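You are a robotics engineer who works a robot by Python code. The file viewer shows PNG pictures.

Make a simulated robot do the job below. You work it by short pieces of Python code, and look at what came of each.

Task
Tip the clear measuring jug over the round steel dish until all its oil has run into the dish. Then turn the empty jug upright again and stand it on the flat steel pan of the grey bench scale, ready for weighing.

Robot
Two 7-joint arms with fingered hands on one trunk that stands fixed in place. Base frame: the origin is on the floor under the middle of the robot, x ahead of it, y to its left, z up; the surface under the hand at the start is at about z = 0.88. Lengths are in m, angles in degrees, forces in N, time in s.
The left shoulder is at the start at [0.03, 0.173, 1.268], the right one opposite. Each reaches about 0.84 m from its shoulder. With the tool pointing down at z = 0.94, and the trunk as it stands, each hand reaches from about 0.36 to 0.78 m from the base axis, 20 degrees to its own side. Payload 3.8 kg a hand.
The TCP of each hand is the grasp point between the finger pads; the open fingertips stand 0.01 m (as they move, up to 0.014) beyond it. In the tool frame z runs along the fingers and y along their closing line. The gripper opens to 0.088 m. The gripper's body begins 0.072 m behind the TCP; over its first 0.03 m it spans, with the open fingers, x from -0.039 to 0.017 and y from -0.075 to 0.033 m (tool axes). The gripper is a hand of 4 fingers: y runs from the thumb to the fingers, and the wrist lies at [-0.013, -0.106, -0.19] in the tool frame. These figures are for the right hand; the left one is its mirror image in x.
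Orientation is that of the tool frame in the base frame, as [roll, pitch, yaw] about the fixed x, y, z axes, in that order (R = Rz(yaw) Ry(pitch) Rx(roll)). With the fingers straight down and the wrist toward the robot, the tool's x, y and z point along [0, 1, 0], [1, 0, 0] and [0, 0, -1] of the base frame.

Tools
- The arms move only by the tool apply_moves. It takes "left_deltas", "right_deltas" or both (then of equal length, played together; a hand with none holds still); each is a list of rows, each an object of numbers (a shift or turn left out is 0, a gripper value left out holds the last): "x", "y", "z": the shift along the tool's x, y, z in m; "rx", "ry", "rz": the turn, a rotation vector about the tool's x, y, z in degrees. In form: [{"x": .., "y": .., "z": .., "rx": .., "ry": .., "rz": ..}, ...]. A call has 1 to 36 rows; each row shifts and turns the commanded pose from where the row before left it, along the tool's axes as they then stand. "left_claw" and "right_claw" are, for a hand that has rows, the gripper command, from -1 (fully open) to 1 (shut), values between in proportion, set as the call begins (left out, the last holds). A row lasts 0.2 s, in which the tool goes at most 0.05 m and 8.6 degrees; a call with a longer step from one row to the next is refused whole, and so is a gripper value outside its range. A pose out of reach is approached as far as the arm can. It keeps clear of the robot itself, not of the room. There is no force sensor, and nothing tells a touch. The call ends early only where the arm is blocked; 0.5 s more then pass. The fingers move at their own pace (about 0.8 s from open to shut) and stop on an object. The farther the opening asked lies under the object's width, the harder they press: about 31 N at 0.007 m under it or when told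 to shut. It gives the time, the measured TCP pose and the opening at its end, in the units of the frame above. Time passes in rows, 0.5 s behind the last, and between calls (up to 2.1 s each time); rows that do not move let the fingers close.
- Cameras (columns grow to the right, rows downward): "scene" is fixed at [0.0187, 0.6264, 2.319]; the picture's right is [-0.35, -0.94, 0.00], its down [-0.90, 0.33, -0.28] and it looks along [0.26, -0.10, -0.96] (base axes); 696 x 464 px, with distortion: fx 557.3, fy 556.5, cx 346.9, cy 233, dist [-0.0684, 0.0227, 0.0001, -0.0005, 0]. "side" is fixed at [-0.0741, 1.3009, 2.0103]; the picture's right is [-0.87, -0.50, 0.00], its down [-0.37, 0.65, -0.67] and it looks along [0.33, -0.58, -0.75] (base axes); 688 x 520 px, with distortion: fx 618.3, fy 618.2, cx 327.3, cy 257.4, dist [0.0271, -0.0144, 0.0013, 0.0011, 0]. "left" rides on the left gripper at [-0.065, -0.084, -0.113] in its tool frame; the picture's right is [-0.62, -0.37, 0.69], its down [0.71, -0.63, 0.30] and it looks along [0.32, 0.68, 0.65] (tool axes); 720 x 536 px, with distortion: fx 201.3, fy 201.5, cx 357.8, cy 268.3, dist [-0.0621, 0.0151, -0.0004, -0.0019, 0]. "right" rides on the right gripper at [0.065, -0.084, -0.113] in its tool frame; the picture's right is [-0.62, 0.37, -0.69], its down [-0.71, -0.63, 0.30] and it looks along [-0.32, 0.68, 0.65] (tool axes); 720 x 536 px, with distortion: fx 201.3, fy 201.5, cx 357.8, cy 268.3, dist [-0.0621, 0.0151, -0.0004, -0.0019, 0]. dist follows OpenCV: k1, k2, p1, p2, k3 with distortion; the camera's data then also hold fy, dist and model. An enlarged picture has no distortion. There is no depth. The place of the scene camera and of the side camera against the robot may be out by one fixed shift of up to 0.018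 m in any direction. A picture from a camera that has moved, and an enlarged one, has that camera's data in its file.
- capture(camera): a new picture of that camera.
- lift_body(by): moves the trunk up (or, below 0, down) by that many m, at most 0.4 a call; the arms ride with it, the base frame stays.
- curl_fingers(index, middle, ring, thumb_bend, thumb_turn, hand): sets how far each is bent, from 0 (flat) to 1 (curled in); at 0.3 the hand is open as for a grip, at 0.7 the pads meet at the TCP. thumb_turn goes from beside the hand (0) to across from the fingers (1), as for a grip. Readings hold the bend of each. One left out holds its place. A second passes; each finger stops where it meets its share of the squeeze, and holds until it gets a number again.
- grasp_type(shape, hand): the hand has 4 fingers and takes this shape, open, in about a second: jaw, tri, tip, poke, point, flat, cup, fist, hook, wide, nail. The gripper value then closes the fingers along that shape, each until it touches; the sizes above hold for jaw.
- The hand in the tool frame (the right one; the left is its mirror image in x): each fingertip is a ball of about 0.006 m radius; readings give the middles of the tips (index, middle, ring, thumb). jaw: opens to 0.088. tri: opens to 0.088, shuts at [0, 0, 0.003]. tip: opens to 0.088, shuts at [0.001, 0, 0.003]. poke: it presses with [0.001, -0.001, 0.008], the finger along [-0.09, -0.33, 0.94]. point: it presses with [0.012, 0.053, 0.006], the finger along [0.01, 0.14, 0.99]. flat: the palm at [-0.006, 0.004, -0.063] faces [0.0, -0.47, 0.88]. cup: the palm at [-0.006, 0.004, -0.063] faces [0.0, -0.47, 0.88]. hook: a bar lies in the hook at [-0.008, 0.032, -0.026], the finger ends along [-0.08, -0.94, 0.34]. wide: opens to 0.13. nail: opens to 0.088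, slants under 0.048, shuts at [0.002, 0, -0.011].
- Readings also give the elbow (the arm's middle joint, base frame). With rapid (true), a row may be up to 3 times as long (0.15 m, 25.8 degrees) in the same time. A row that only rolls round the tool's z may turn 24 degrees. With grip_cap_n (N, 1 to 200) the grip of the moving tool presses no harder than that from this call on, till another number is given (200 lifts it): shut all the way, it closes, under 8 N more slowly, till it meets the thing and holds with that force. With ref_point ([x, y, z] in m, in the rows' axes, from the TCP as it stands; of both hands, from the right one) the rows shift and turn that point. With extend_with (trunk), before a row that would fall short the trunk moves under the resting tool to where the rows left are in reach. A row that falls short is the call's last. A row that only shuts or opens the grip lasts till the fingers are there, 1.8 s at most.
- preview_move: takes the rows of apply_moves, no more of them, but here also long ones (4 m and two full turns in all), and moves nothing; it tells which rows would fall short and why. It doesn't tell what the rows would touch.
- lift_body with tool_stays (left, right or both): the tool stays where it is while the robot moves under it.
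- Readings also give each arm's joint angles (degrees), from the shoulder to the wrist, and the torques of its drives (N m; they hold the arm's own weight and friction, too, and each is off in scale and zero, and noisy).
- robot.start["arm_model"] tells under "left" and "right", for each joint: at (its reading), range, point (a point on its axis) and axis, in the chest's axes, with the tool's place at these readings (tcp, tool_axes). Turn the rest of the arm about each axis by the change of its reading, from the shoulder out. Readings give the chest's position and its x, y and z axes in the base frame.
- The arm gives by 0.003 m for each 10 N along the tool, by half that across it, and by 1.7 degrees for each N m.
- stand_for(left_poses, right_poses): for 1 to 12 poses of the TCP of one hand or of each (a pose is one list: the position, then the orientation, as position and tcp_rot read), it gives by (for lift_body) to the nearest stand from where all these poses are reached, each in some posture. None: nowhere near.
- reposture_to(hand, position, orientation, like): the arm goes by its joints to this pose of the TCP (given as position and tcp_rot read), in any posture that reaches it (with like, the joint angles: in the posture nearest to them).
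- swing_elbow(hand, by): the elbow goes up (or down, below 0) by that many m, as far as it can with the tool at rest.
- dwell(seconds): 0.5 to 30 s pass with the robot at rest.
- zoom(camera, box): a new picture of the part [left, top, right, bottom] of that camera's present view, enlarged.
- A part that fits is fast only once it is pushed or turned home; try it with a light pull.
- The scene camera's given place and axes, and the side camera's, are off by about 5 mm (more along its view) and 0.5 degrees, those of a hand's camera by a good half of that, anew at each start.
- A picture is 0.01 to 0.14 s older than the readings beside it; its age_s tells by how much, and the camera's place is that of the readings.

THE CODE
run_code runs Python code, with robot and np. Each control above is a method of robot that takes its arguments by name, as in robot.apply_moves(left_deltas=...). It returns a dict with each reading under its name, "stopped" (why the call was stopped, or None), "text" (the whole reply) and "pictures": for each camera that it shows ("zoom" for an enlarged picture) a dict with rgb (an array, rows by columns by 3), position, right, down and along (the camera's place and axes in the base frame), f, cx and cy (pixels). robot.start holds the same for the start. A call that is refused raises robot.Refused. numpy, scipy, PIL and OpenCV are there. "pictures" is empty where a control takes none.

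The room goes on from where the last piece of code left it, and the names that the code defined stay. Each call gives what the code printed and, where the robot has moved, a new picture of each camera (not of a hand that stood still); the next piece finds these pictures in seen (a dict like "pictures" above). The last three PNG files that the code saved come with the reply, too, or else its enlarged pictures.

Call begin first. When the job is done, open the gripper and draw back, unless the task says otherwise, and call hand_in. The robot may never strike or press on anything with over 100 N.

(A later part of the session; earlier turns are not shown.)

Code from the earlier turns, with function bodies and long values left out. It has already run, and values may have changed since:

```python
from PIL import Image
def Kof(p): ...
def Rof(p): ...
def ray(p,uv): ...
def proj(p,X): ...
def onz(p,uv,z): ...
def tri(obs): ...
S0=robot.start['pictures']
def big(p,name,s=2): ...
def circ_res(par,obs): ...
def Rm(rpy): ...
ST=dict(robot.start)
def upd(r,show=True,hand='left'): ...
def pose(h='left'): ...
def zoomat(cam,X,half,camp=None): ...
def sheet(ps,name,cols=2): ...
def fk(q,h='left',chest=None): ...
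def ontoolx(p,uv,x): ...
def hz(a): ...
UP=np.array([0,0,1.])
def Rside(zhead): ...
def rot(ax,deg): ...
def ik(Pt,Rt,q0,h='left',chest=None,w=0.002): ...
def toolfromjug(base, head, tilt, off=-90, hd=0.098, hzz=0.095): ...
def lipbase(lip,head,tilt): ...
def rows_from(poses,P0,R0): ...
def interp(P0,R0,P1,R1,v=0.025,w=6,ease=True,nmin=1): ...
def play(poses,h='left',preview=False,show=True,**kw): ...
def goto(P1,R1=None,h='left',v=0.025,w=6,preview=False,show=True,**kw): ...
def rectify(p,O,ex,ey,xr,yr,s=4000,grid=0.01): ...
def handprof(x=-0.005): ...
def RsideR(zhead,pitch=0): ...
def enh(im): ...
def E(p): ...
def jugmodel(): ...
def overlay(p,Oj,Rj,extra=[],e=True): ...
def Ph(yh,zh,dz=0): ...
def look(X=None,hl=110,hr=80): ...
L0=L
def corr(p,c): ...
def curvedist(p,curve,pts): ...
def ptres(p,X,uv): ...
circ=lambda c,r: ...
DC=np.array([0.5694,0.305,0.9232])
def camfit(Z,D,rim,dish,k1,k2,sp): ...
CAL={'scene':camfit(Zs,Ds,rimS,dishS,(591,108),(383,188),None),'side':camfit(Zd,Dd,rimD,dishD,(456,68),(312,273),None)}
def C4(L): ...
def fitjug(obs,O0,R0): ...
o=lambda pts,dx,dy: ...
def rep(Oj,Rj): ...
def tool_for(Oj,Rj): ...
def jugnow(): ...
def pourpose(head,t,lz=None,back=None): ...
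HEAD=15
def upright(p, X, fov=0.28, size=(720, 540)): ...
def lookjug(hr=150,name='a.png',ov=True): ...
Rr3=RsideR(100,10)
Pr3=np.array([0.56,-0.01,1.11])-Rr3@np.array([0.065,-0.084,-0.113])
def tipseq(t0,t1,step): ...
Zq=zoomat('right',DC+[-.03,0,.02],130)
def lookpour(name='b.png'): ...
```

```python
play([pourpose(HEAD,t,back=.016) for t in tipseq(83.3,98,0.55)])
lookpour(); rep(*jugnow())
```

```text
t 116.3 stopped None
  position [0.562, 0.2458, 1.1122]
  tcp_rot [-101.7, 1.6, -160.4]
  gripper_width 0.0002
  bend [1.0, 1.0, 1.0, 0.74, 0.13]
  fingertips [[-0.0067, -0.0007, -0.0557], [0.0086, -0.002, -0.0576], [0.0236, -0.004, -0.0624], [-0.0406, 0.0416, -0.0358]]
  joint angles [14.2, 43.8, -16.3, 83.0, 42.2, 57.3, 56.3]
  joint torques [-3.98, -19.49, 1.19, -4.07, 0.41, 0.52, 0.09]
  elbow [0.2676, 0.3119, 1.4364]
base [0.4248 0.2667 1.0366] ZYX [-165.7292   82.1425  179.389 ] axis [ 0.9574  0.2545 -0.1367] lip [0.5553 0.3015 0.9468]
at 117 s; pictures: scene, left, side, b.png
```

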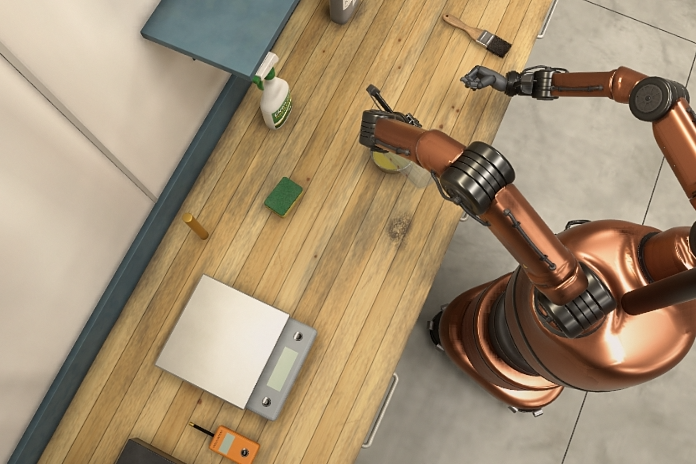

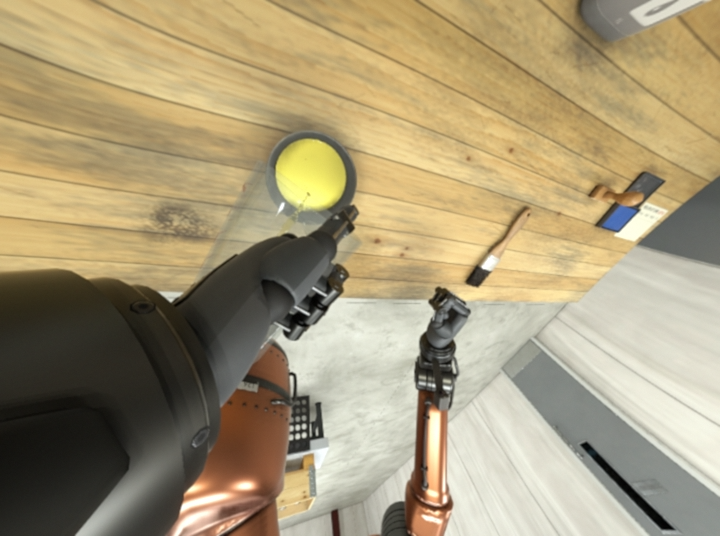

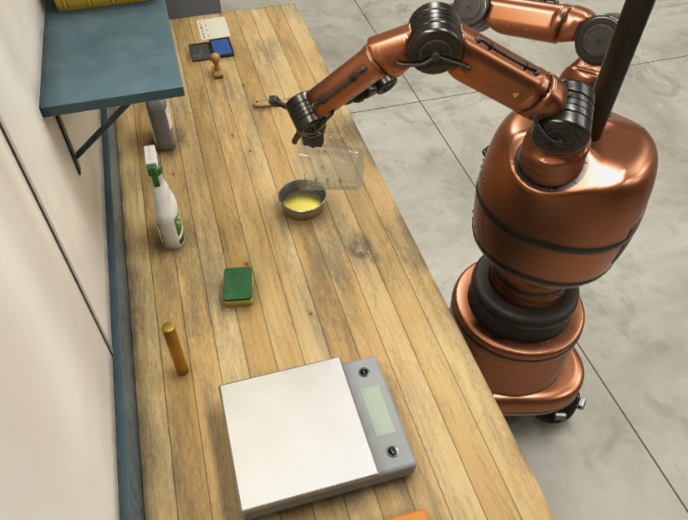

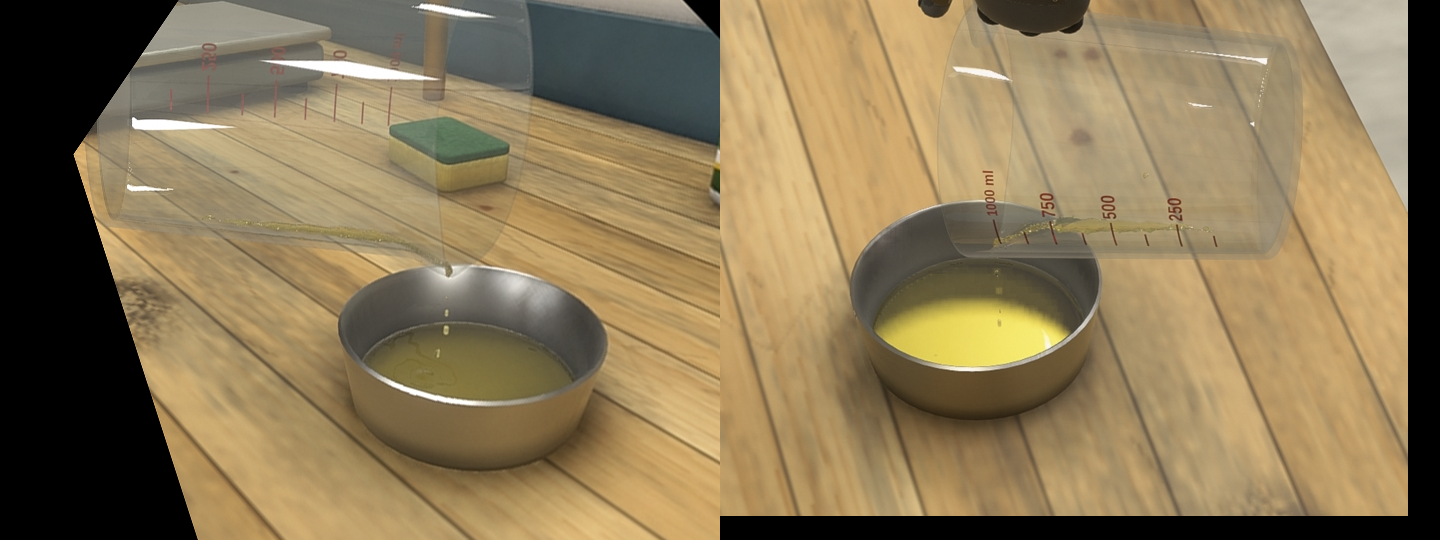

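```python
path=[pourpose(HEAD,t,back=.018) for t in tipseq(98,115,0.8)]
r=play(path,preview=True)
if 'every row' in r['text']:
    play(path)
    lookpour('a.png')
    upd(robot.dwell(seconds=12),False)
    lookpour(); rep(*jugnow())
```

```text
every row is in reach
left fingertips at the last pose, as now bent (base frame): [[0.598, 0.312, 1.123], [0.584, 0.31, 1.128], [0.57, 0.309, 1.135], [0.621, 0.31, 1.07]]
t 124.9 stopped None
  position [0.6072, 0.2589, 1.1135]
  tcp_rot [-102.8, -15.7, -160.1]
  gripper_width 0.0002
  bend [1.0, 1.0, 1.0, 0.74, 0.13]
  fingertips [[-0.0067, -0.0007, -0.0557], [0.0086, -0.002, -0.0576], [0.0236, -0.004, -0.0624], [-0.0406, 0.0416, -0.0358]]
  joint angles [16.2, 62.1, -19.1, 45.1, 37.8, 85.5, 81.8]
  joint torques [-4.25, -22.33, 1.08, -4.39, 0.57, 0.52, 0.11]
  elbow [0.3129, 0.3069, 1.3488]
base [0.4539 0.2747 1.0784] ZYX [-164.146    64.9177 -179.1609] axis [ 0.8752  0.2333 -0.4239] lip [0.5529 0.3005 0.9527]
at 138 s; pictures: scene, left, side, a.png, b.png
```

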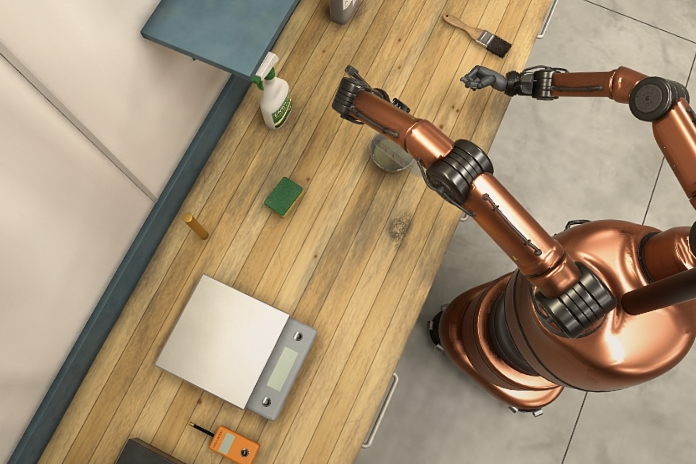

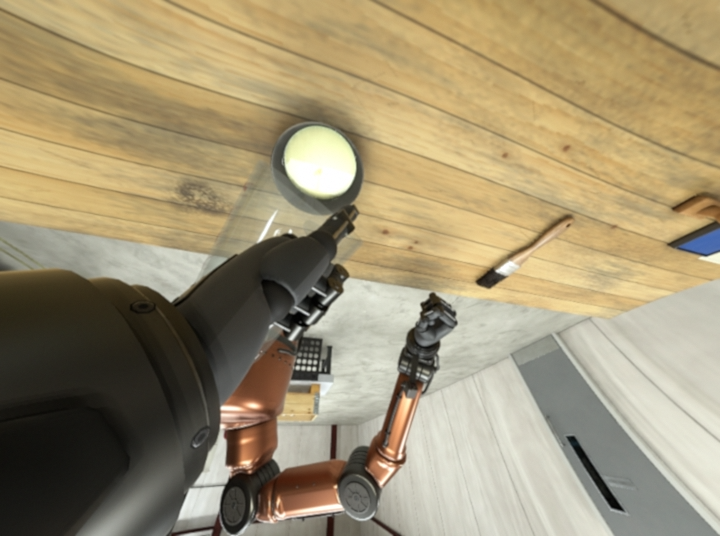

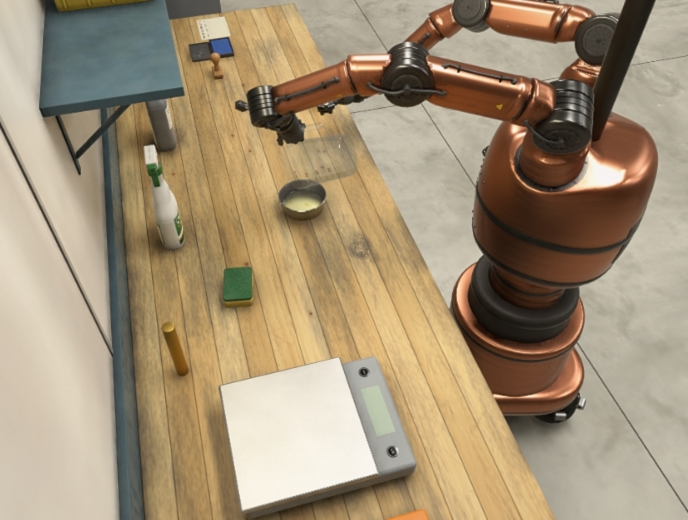

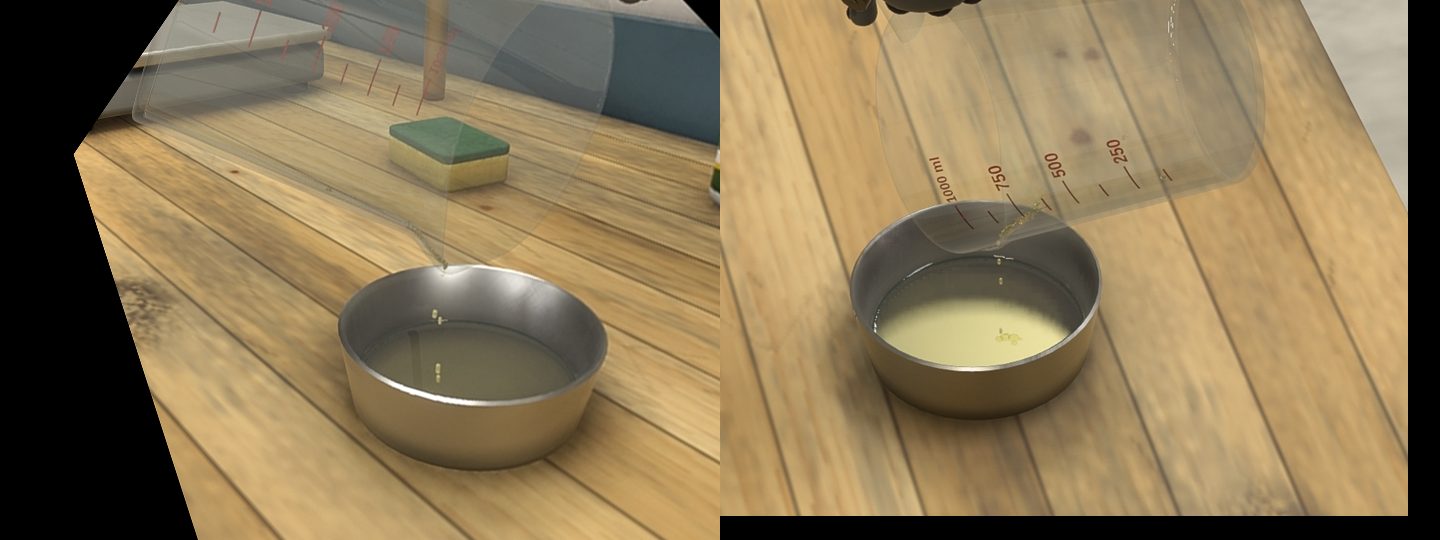

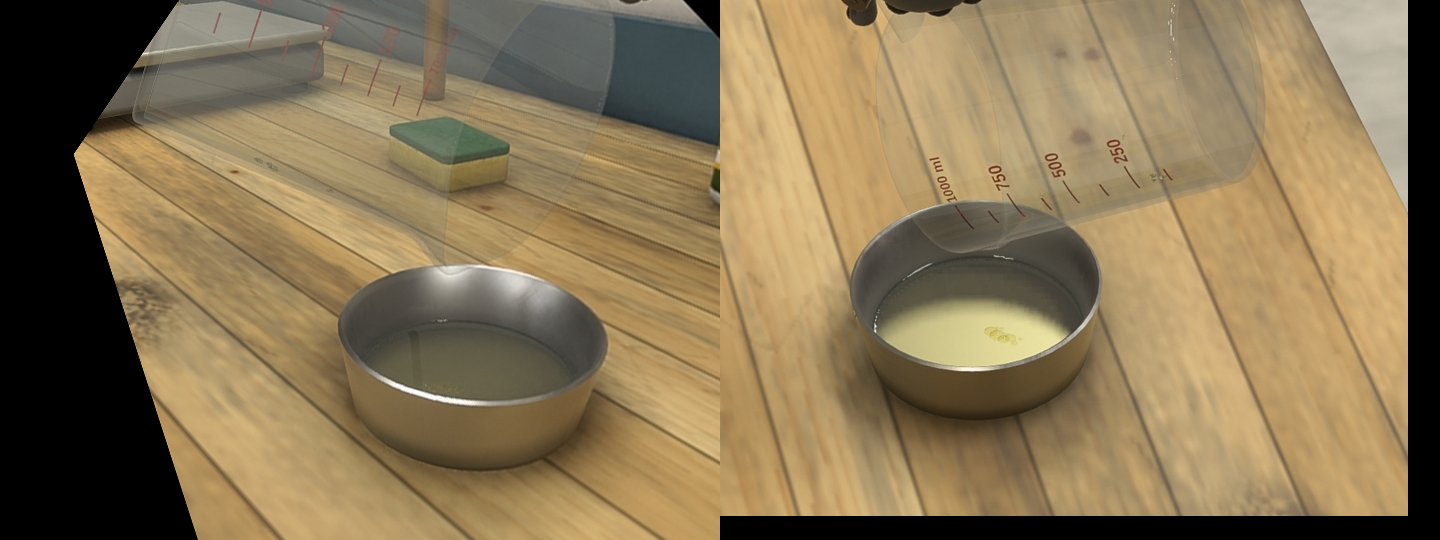

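```python
Oj,Rj=jugnow(); X=Oj+Rj@[.052,0,.075]
a0=upright(zoomat('right',X,100),X,fov=.18); b0=zoomat('side',X,58)
upd(robot.dwell(seconds=20),False)
a1=upright(zoomat('right',X,100),X,fov=.18); b1=zoomat('side',X,58)
sheet([enh(p['rgb']) for p in (a0,b0,a1,b1)],'a.png')
```

```text
at 158 s; pictures: scene, side, a.png
```

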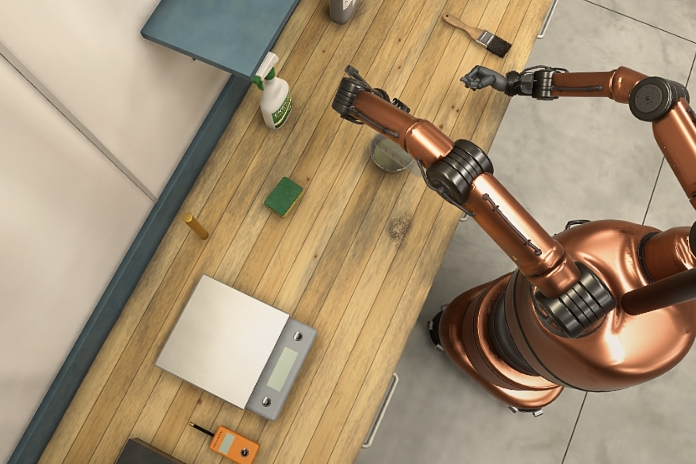

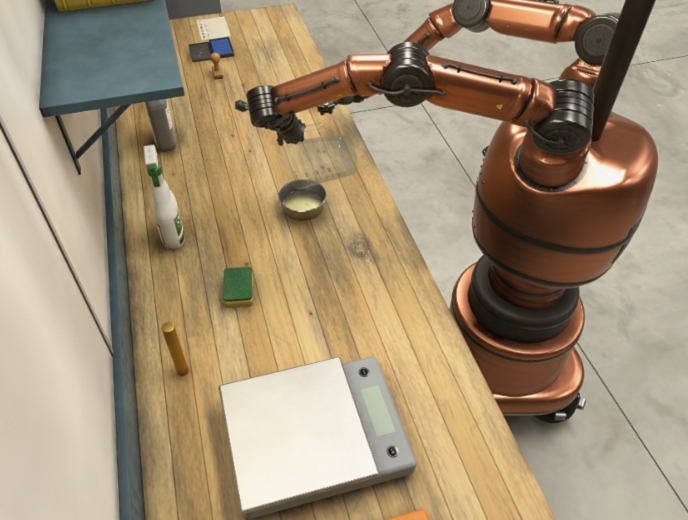

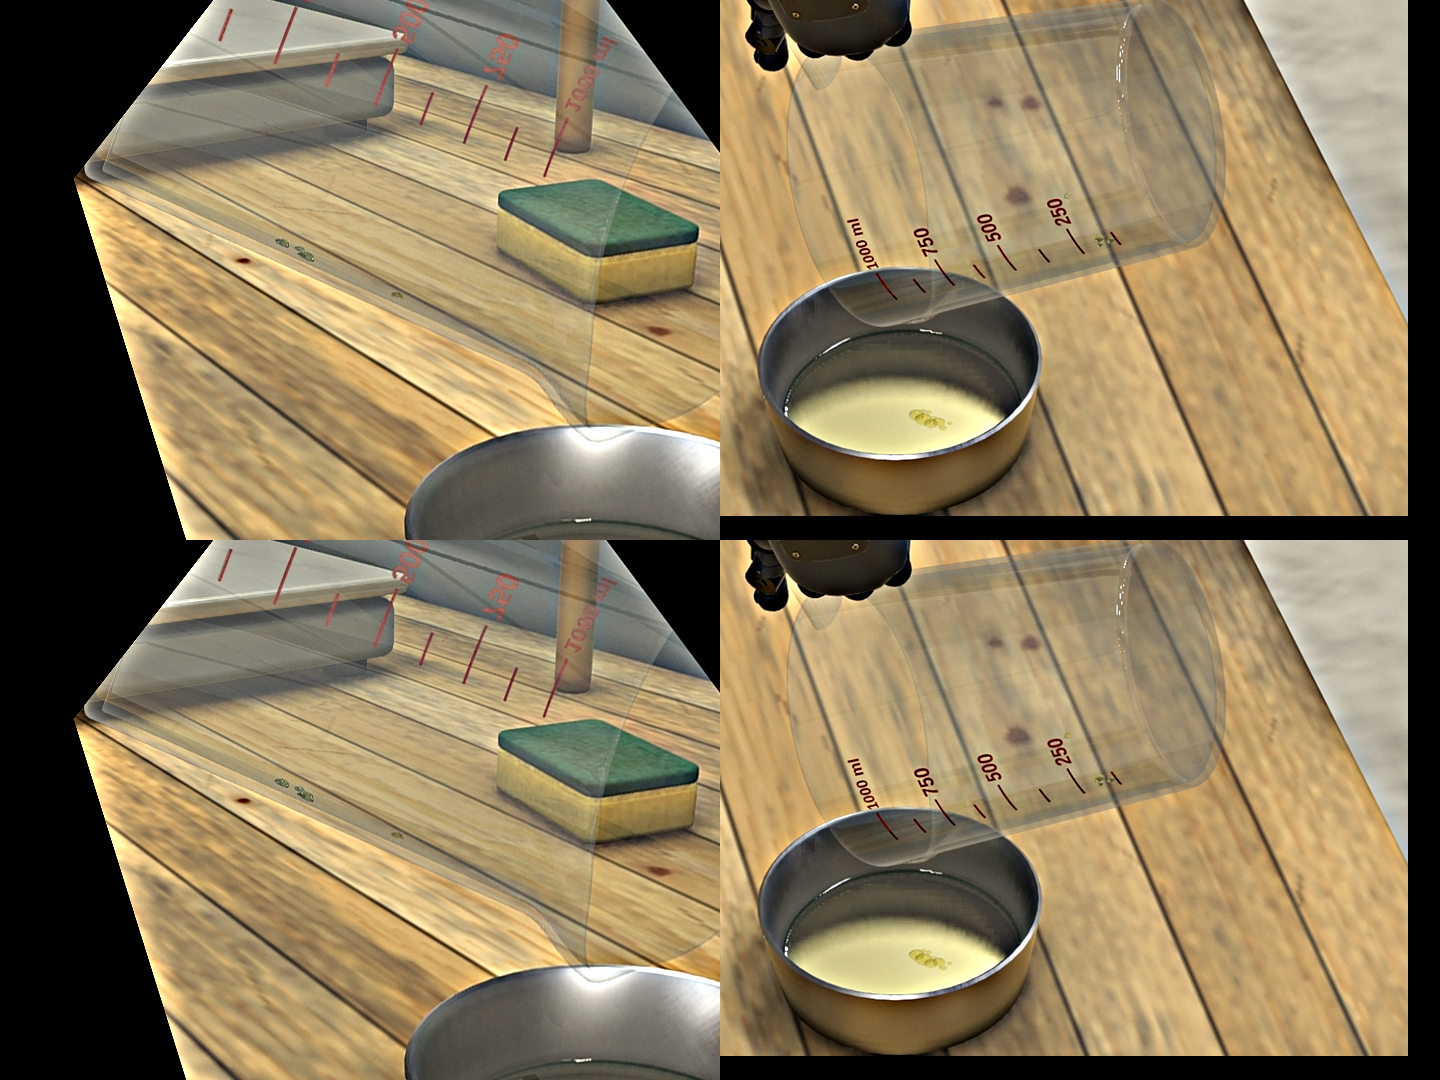

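```python
path=[pourpose(HEAD,t,back=np.interp(t,[0,45,70,115],[.04,.025,.018,.018])) for t in tipseq(115,5,3)]
play(path)
L=lookjug()
sc=corr(S0['scene'],CAL['scene']);sd=corr(S0['side'],CAL['side'])
for a,b in [((204,274.5),(221,385)),((289,314),(341,358)),((243.5,408.5),(378,472)),((155.5,365),(241,512))]:
    print(tri([(sc,a),(sd,b)]))
print(tri([(L0[0],(233,152)),(L0[1],(1185-720,66)),(sc,(204,274.5)),(sd,(221,385))]))
print(tri([(L0[0],(233,152)),(L0[1],(1185-720,66))]))
```

```text
t 168.1 stopped None
  position [0.3873, 0.1979, 1.0807]
  tcp_rot [31.2, 83.6, -31.9]
  gripper_width 0.0002
  bend [1.0, 1.0, 1.0, 0.81, 0.13]
  fingertips [[-0.0067, -0.0007, -0.0557], [0.0086, -0.002, -0.0576], [0.0236, -0.004, -0.0624], [-0.0344, 0.0431, -0.0369]]
  joint angles [54.8, 58.9, 4.8, 131.1, 102.0, 85.4, -117.8]
  joint torques [-1.72, -15.99, 2.69, 0.64, -0.59, 1.05, -0.16]
  elbow [0.2031, 0.4462, 1.3148]
base [0.4514 0.2729 0.9573] ZYX [15.3353  5.0999  0.0308] axis [0.0859 0.023  0.996 ] lip [0.5317 0.2949 1.0965]
(array([0.4086, 0.8723, 0.9555]), [0.0006, 0.0006])
(array([0.2404, 0.7045, 0.9533]), [0.0028, 0.0028])
(array([0.0701, 0.8757, 0.9547]), [0.0001, 0.0001])
(array([0.2391, 1.0475, 0.9482]), [0.0015, 0.0015])
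(array([0.4098, 0.8718, 0.9495]), [0.0017, 0.0005, 0.0014, 0.0023])
(array([0.4092, 0.8722, 0.9487]), [0.0007, 0.0007])
at 169 s; pictures: scene, left, side, a.png
```

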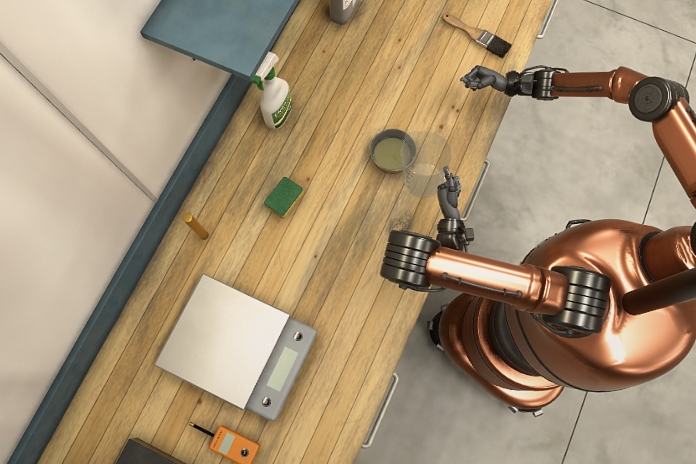

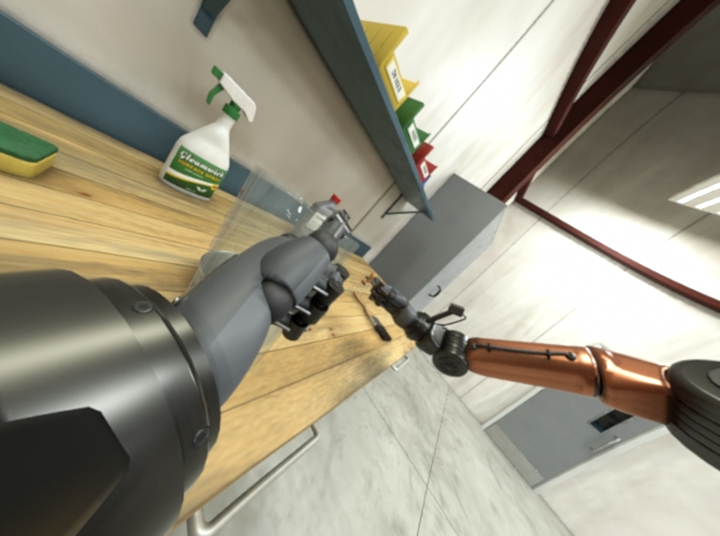

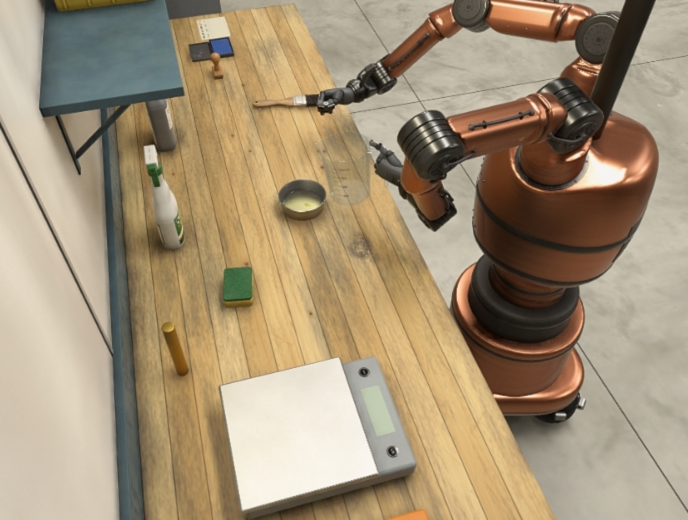

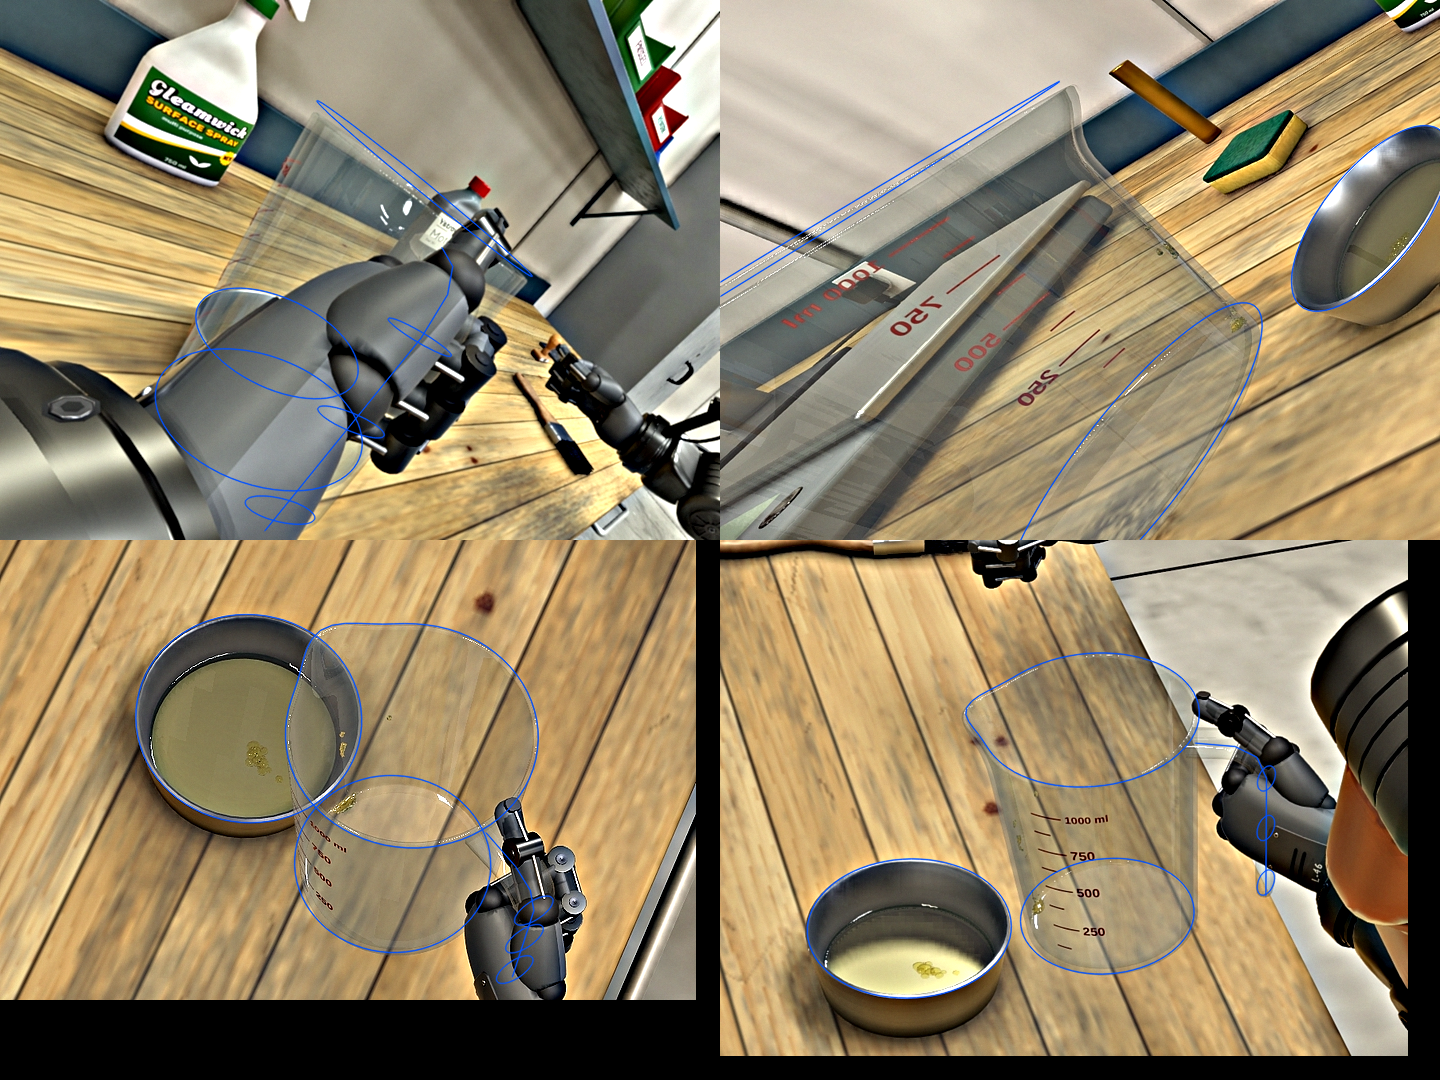

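```python
SC=np.array([0.240,0.872,0.950])
def uppose(xy,z,head): return tool_for(np.array([xy[0],xy[1],z]),rot(UP,head))
P0,R0=pose()
for hd in (55,62,70):
    w1=uppose([.42,.36],1.01,22); w2=uppose([.34,.64],1.02,45); w3=uppose(SC,1.0,hd); w4=uppose(SC,.948,hd)
    path=interp(P0,R0,*w1,v=.05,w=8,ease=False)+interp(*w1,*w2,v=.05,w=8,ease=False)+interp(*w2,*w3,v=.05,w=8,ease=False)+[w4]
    play(path,preview=True)
    q,e=ik(*w4,[85,65,0,70,110,80,-60]); print(hd,w4[0],q.round(),round(e,3),fk(q)[2][[3,5]])
```

```text
left hand would fall short: row 14 (row 14: the arm is stretched; short by 0.009 m and 0.0 degrees; the last pose is in reach with the trunk moved by -0.05 m; with extend_with the robot looks for a place from which the rows are in reach)
left fingertips at the last pose, as now bent (base frame): [[0.183, 0.786, 1.062], [0.182, 0.788, 1.047], [0.18, 0.789, 1.031], [0.212, 0.817, 1.098]]
55 [0.2324 0.7646 1.0637] [ 90.  88.  -4.  13. 109.  85. -35.] 0.021 [[0.0251 0.4699 1.1376]
 [0.021  0.7436 1.0157]]
every row is in reach
left fingertips at the last pose, as now bent (base frame): [[0.194, 0.78, 1.062], [0.193, 0.781, 1.047], [0.191, 0.782, 1.032], [0.219, 0.814, 1.098]]
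62 [0.2455 0.7645 1.0637] [ 90.  75.   1.  42. 111.  83. -53.] 0.0 [[0.0323 0.4921 1.2083]
 [0.0379 0.7206 1.0145]]
every row is in reach
left fingertips at the last pose, as now bent (base frame): [[0.207, 0.774, 1.062], [0.206, 0.775, 1.047], [0.204, 0.776, 1.032], [0.228, 0.812, 1.098]]
70 [0.2604 0.7663 1.0637] [ 88.  69.   4.  56. 118.  80. -65.] 0.0 [[0.0399 0.4963 1.2388]
 [0.061  0.694  1.0145]]
at 170 s; pictures: scene, side
```

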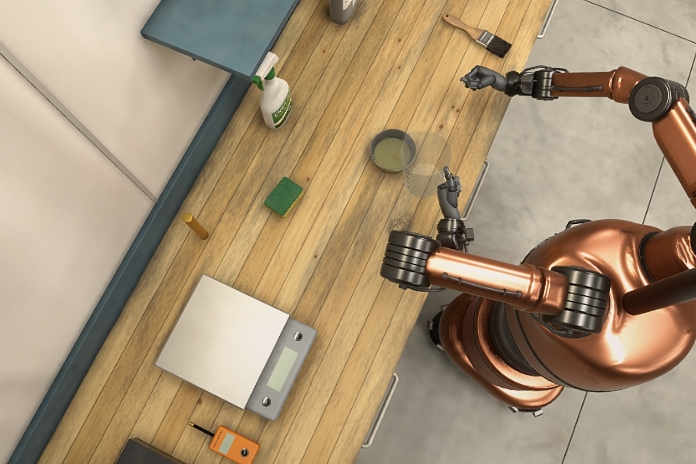

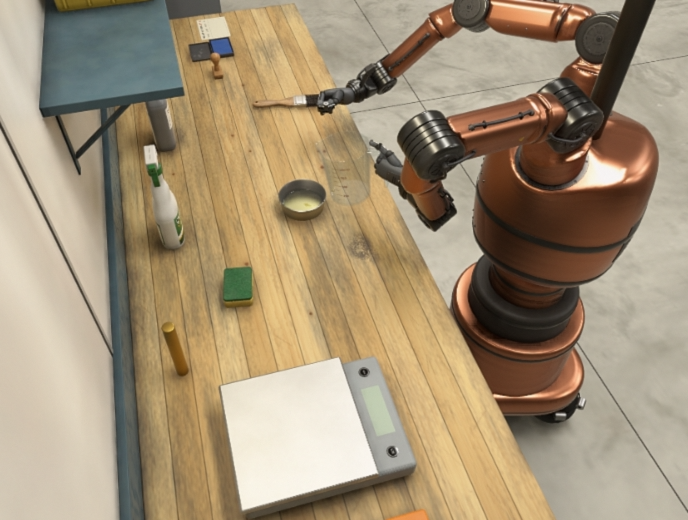

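```python
HP=72
P0,R0=pose()
w1=uppose([.42,.36],1.01,22); w2=uppose([.34,.64],1.02,48); w3=uppose(SC,1.01,HP); w4=uppose(SC,.98,HP)
path=interp(P0,R0,*w1,v=.02,w=4)+interp(*w1,*w2,v=.025,w=4)+interp(*w2,*w3,v=.025,w=4)+interp(*w3,*w4,v=.01)
play(path)
P0,R0=pose('right'); mid=np.array([.58,.15,1.09])
play(interp(P0,R0,mid,RsideR(100,12))+interp(mid,RsideR(100,12),np.array([.50,.33,1.06]),RsideR(108,10)),h='right',show=False)
L=lookjug(hr=75)
```

```text
t 177.2 stopped None
  position [0.2656, 0.7673, 1.0955]
  tcp_rot [50.2, 79.4, 43.4]
  gripper_width 0.0002
  bend [1.0, 1.0, 1.0, 0.79, 0.13]
  fingertips [[-0.0067, -0.0007, -0.0557], [0.0086, -0.002, -0.0576], [0.0236, -0.004, -0.0624], [-0.0362, 0.043, -0.0362]]
  joint angles [86.0, 62.4, -0.2, 64.6, 123.7, 80.7, -65.9]
  joint torques [-0.42, -24.17, 1.4, -3.67, 0.5, 1.02, -0.17]
  elbow [0.051, 0.4961, 1.2782]
base [0.2426 0.8718 0.9794] ZYX [71.8127  0.1126 -0.301 ] axis [-0.0044  0.0035  1.    ] lip [0.2639 0.9393 1.1252]
at 181 s; pictures: scene, right, left, side, a.png
```

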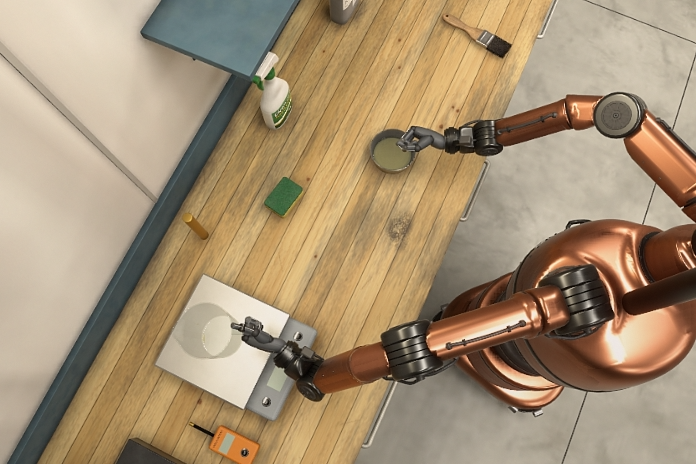

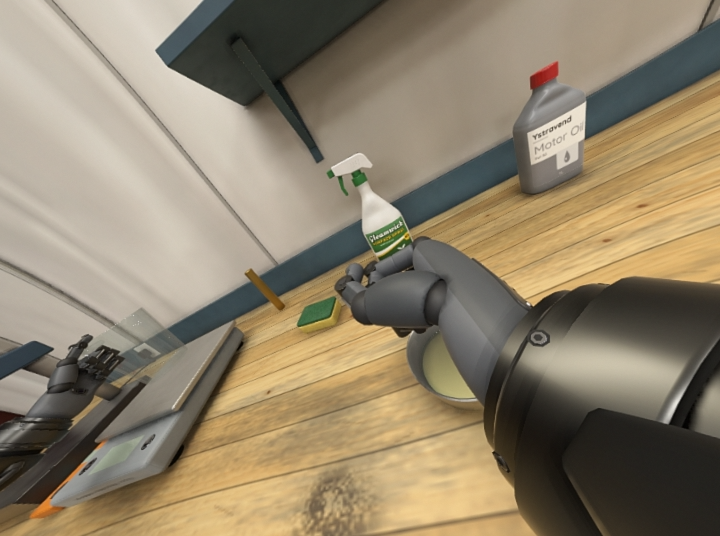

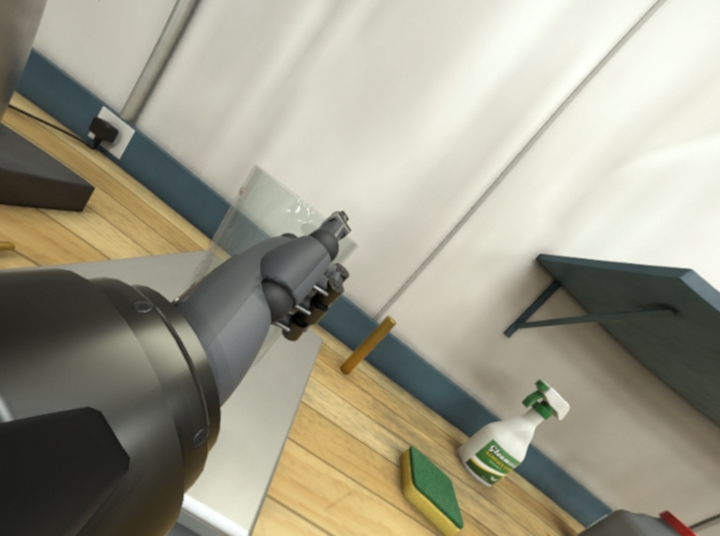

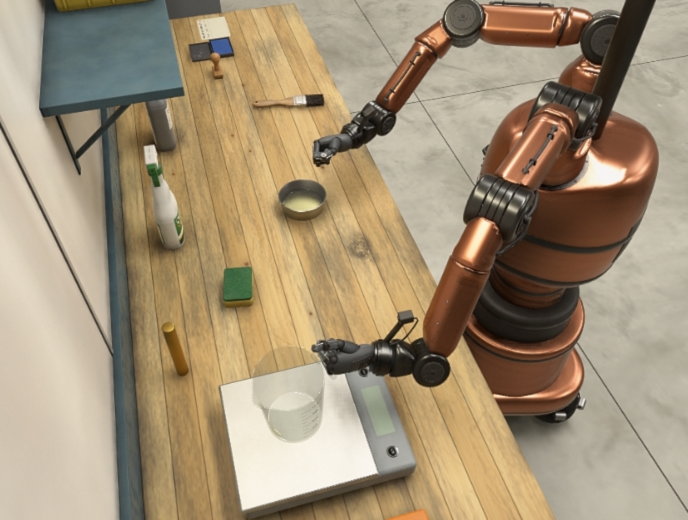

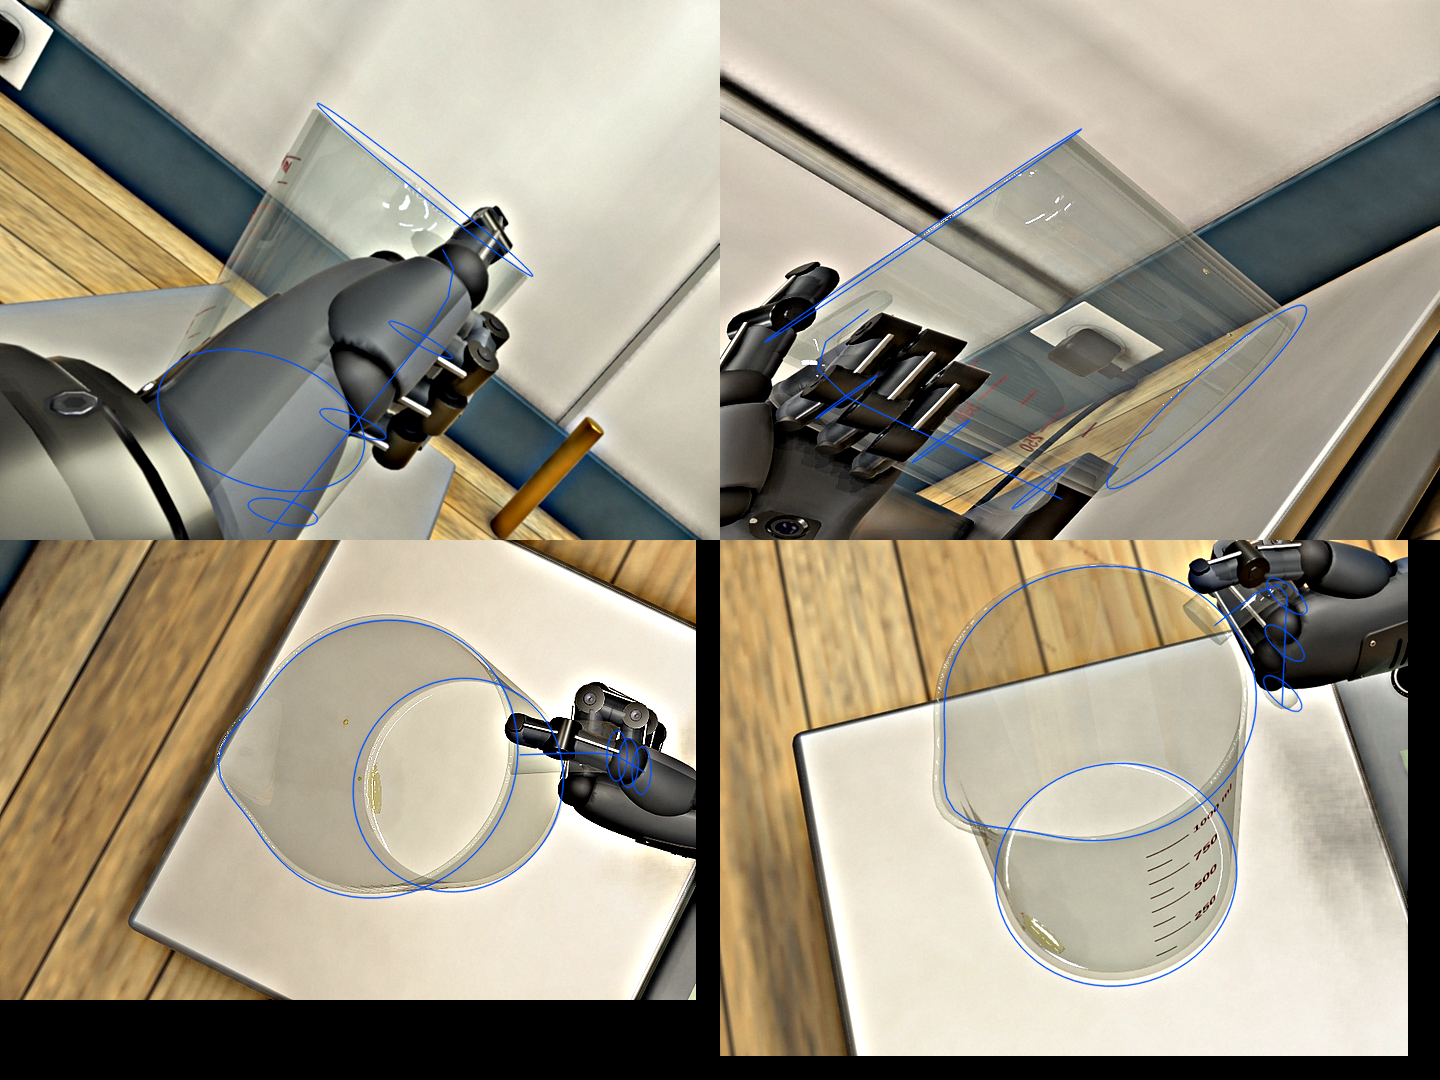

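```python
def uppose2(z): return tool_for(np.array([SC[0],SC[1],z]),rot(UP,HP)@rot([0,1,0],-1))
goto(*uppose2(.958),v=.005,show=False)
def ljug():
    return robot.zoom(camera='left',box=[200,130,400,280])['pictures']['zoom']
ref=ljug(); ims=[ref]
print(jugnow()[0],ST['left_joint torques'])
for z in (.955,.9525,.950):
    play([uppose2(z)],show=False); print(z,jugnow()[0],ST['left_joint torques'],ST['left_fingertips'][2])
    ims.append(ljug())
sheet([enh(p['rgb']) for p in ims],'a.png')
X=SC+[0,0,.03]
Zq=zoomat('right',X,60); sheet([upright(Zq,X,fov=.26),zoomat('side',SC+[-.06,-.05,0],110)],'b.png')
```

```text
[0.2413 0.8733 0.9581] [-0.52, -24.37, 1.37, -3.43, 0.52, 1.06, -0.15]
0.955 [0.2383 0.8707 0.9535] [0.14, -22.88, 0.81, -3.14, 0.3, 0.76, -0.06] [0.0236, -0.004, -0.0624]
0.9525 [0.238  0.8723 0.9546] [-0.36, -20.27, 0.68, -2.83, 0.05, 0.29, 0.05] [0.0236, -0.004, -0.0624]
0.95 [0.2393 0.8728 0.9528] [-0.14, -17.41, 0.03, -1.41, -0.07, -0.75, 0.11] [0.0236, -0.004, -0.0624]
at 187 s; pictures: scene, left, side, a.png, b.png
```

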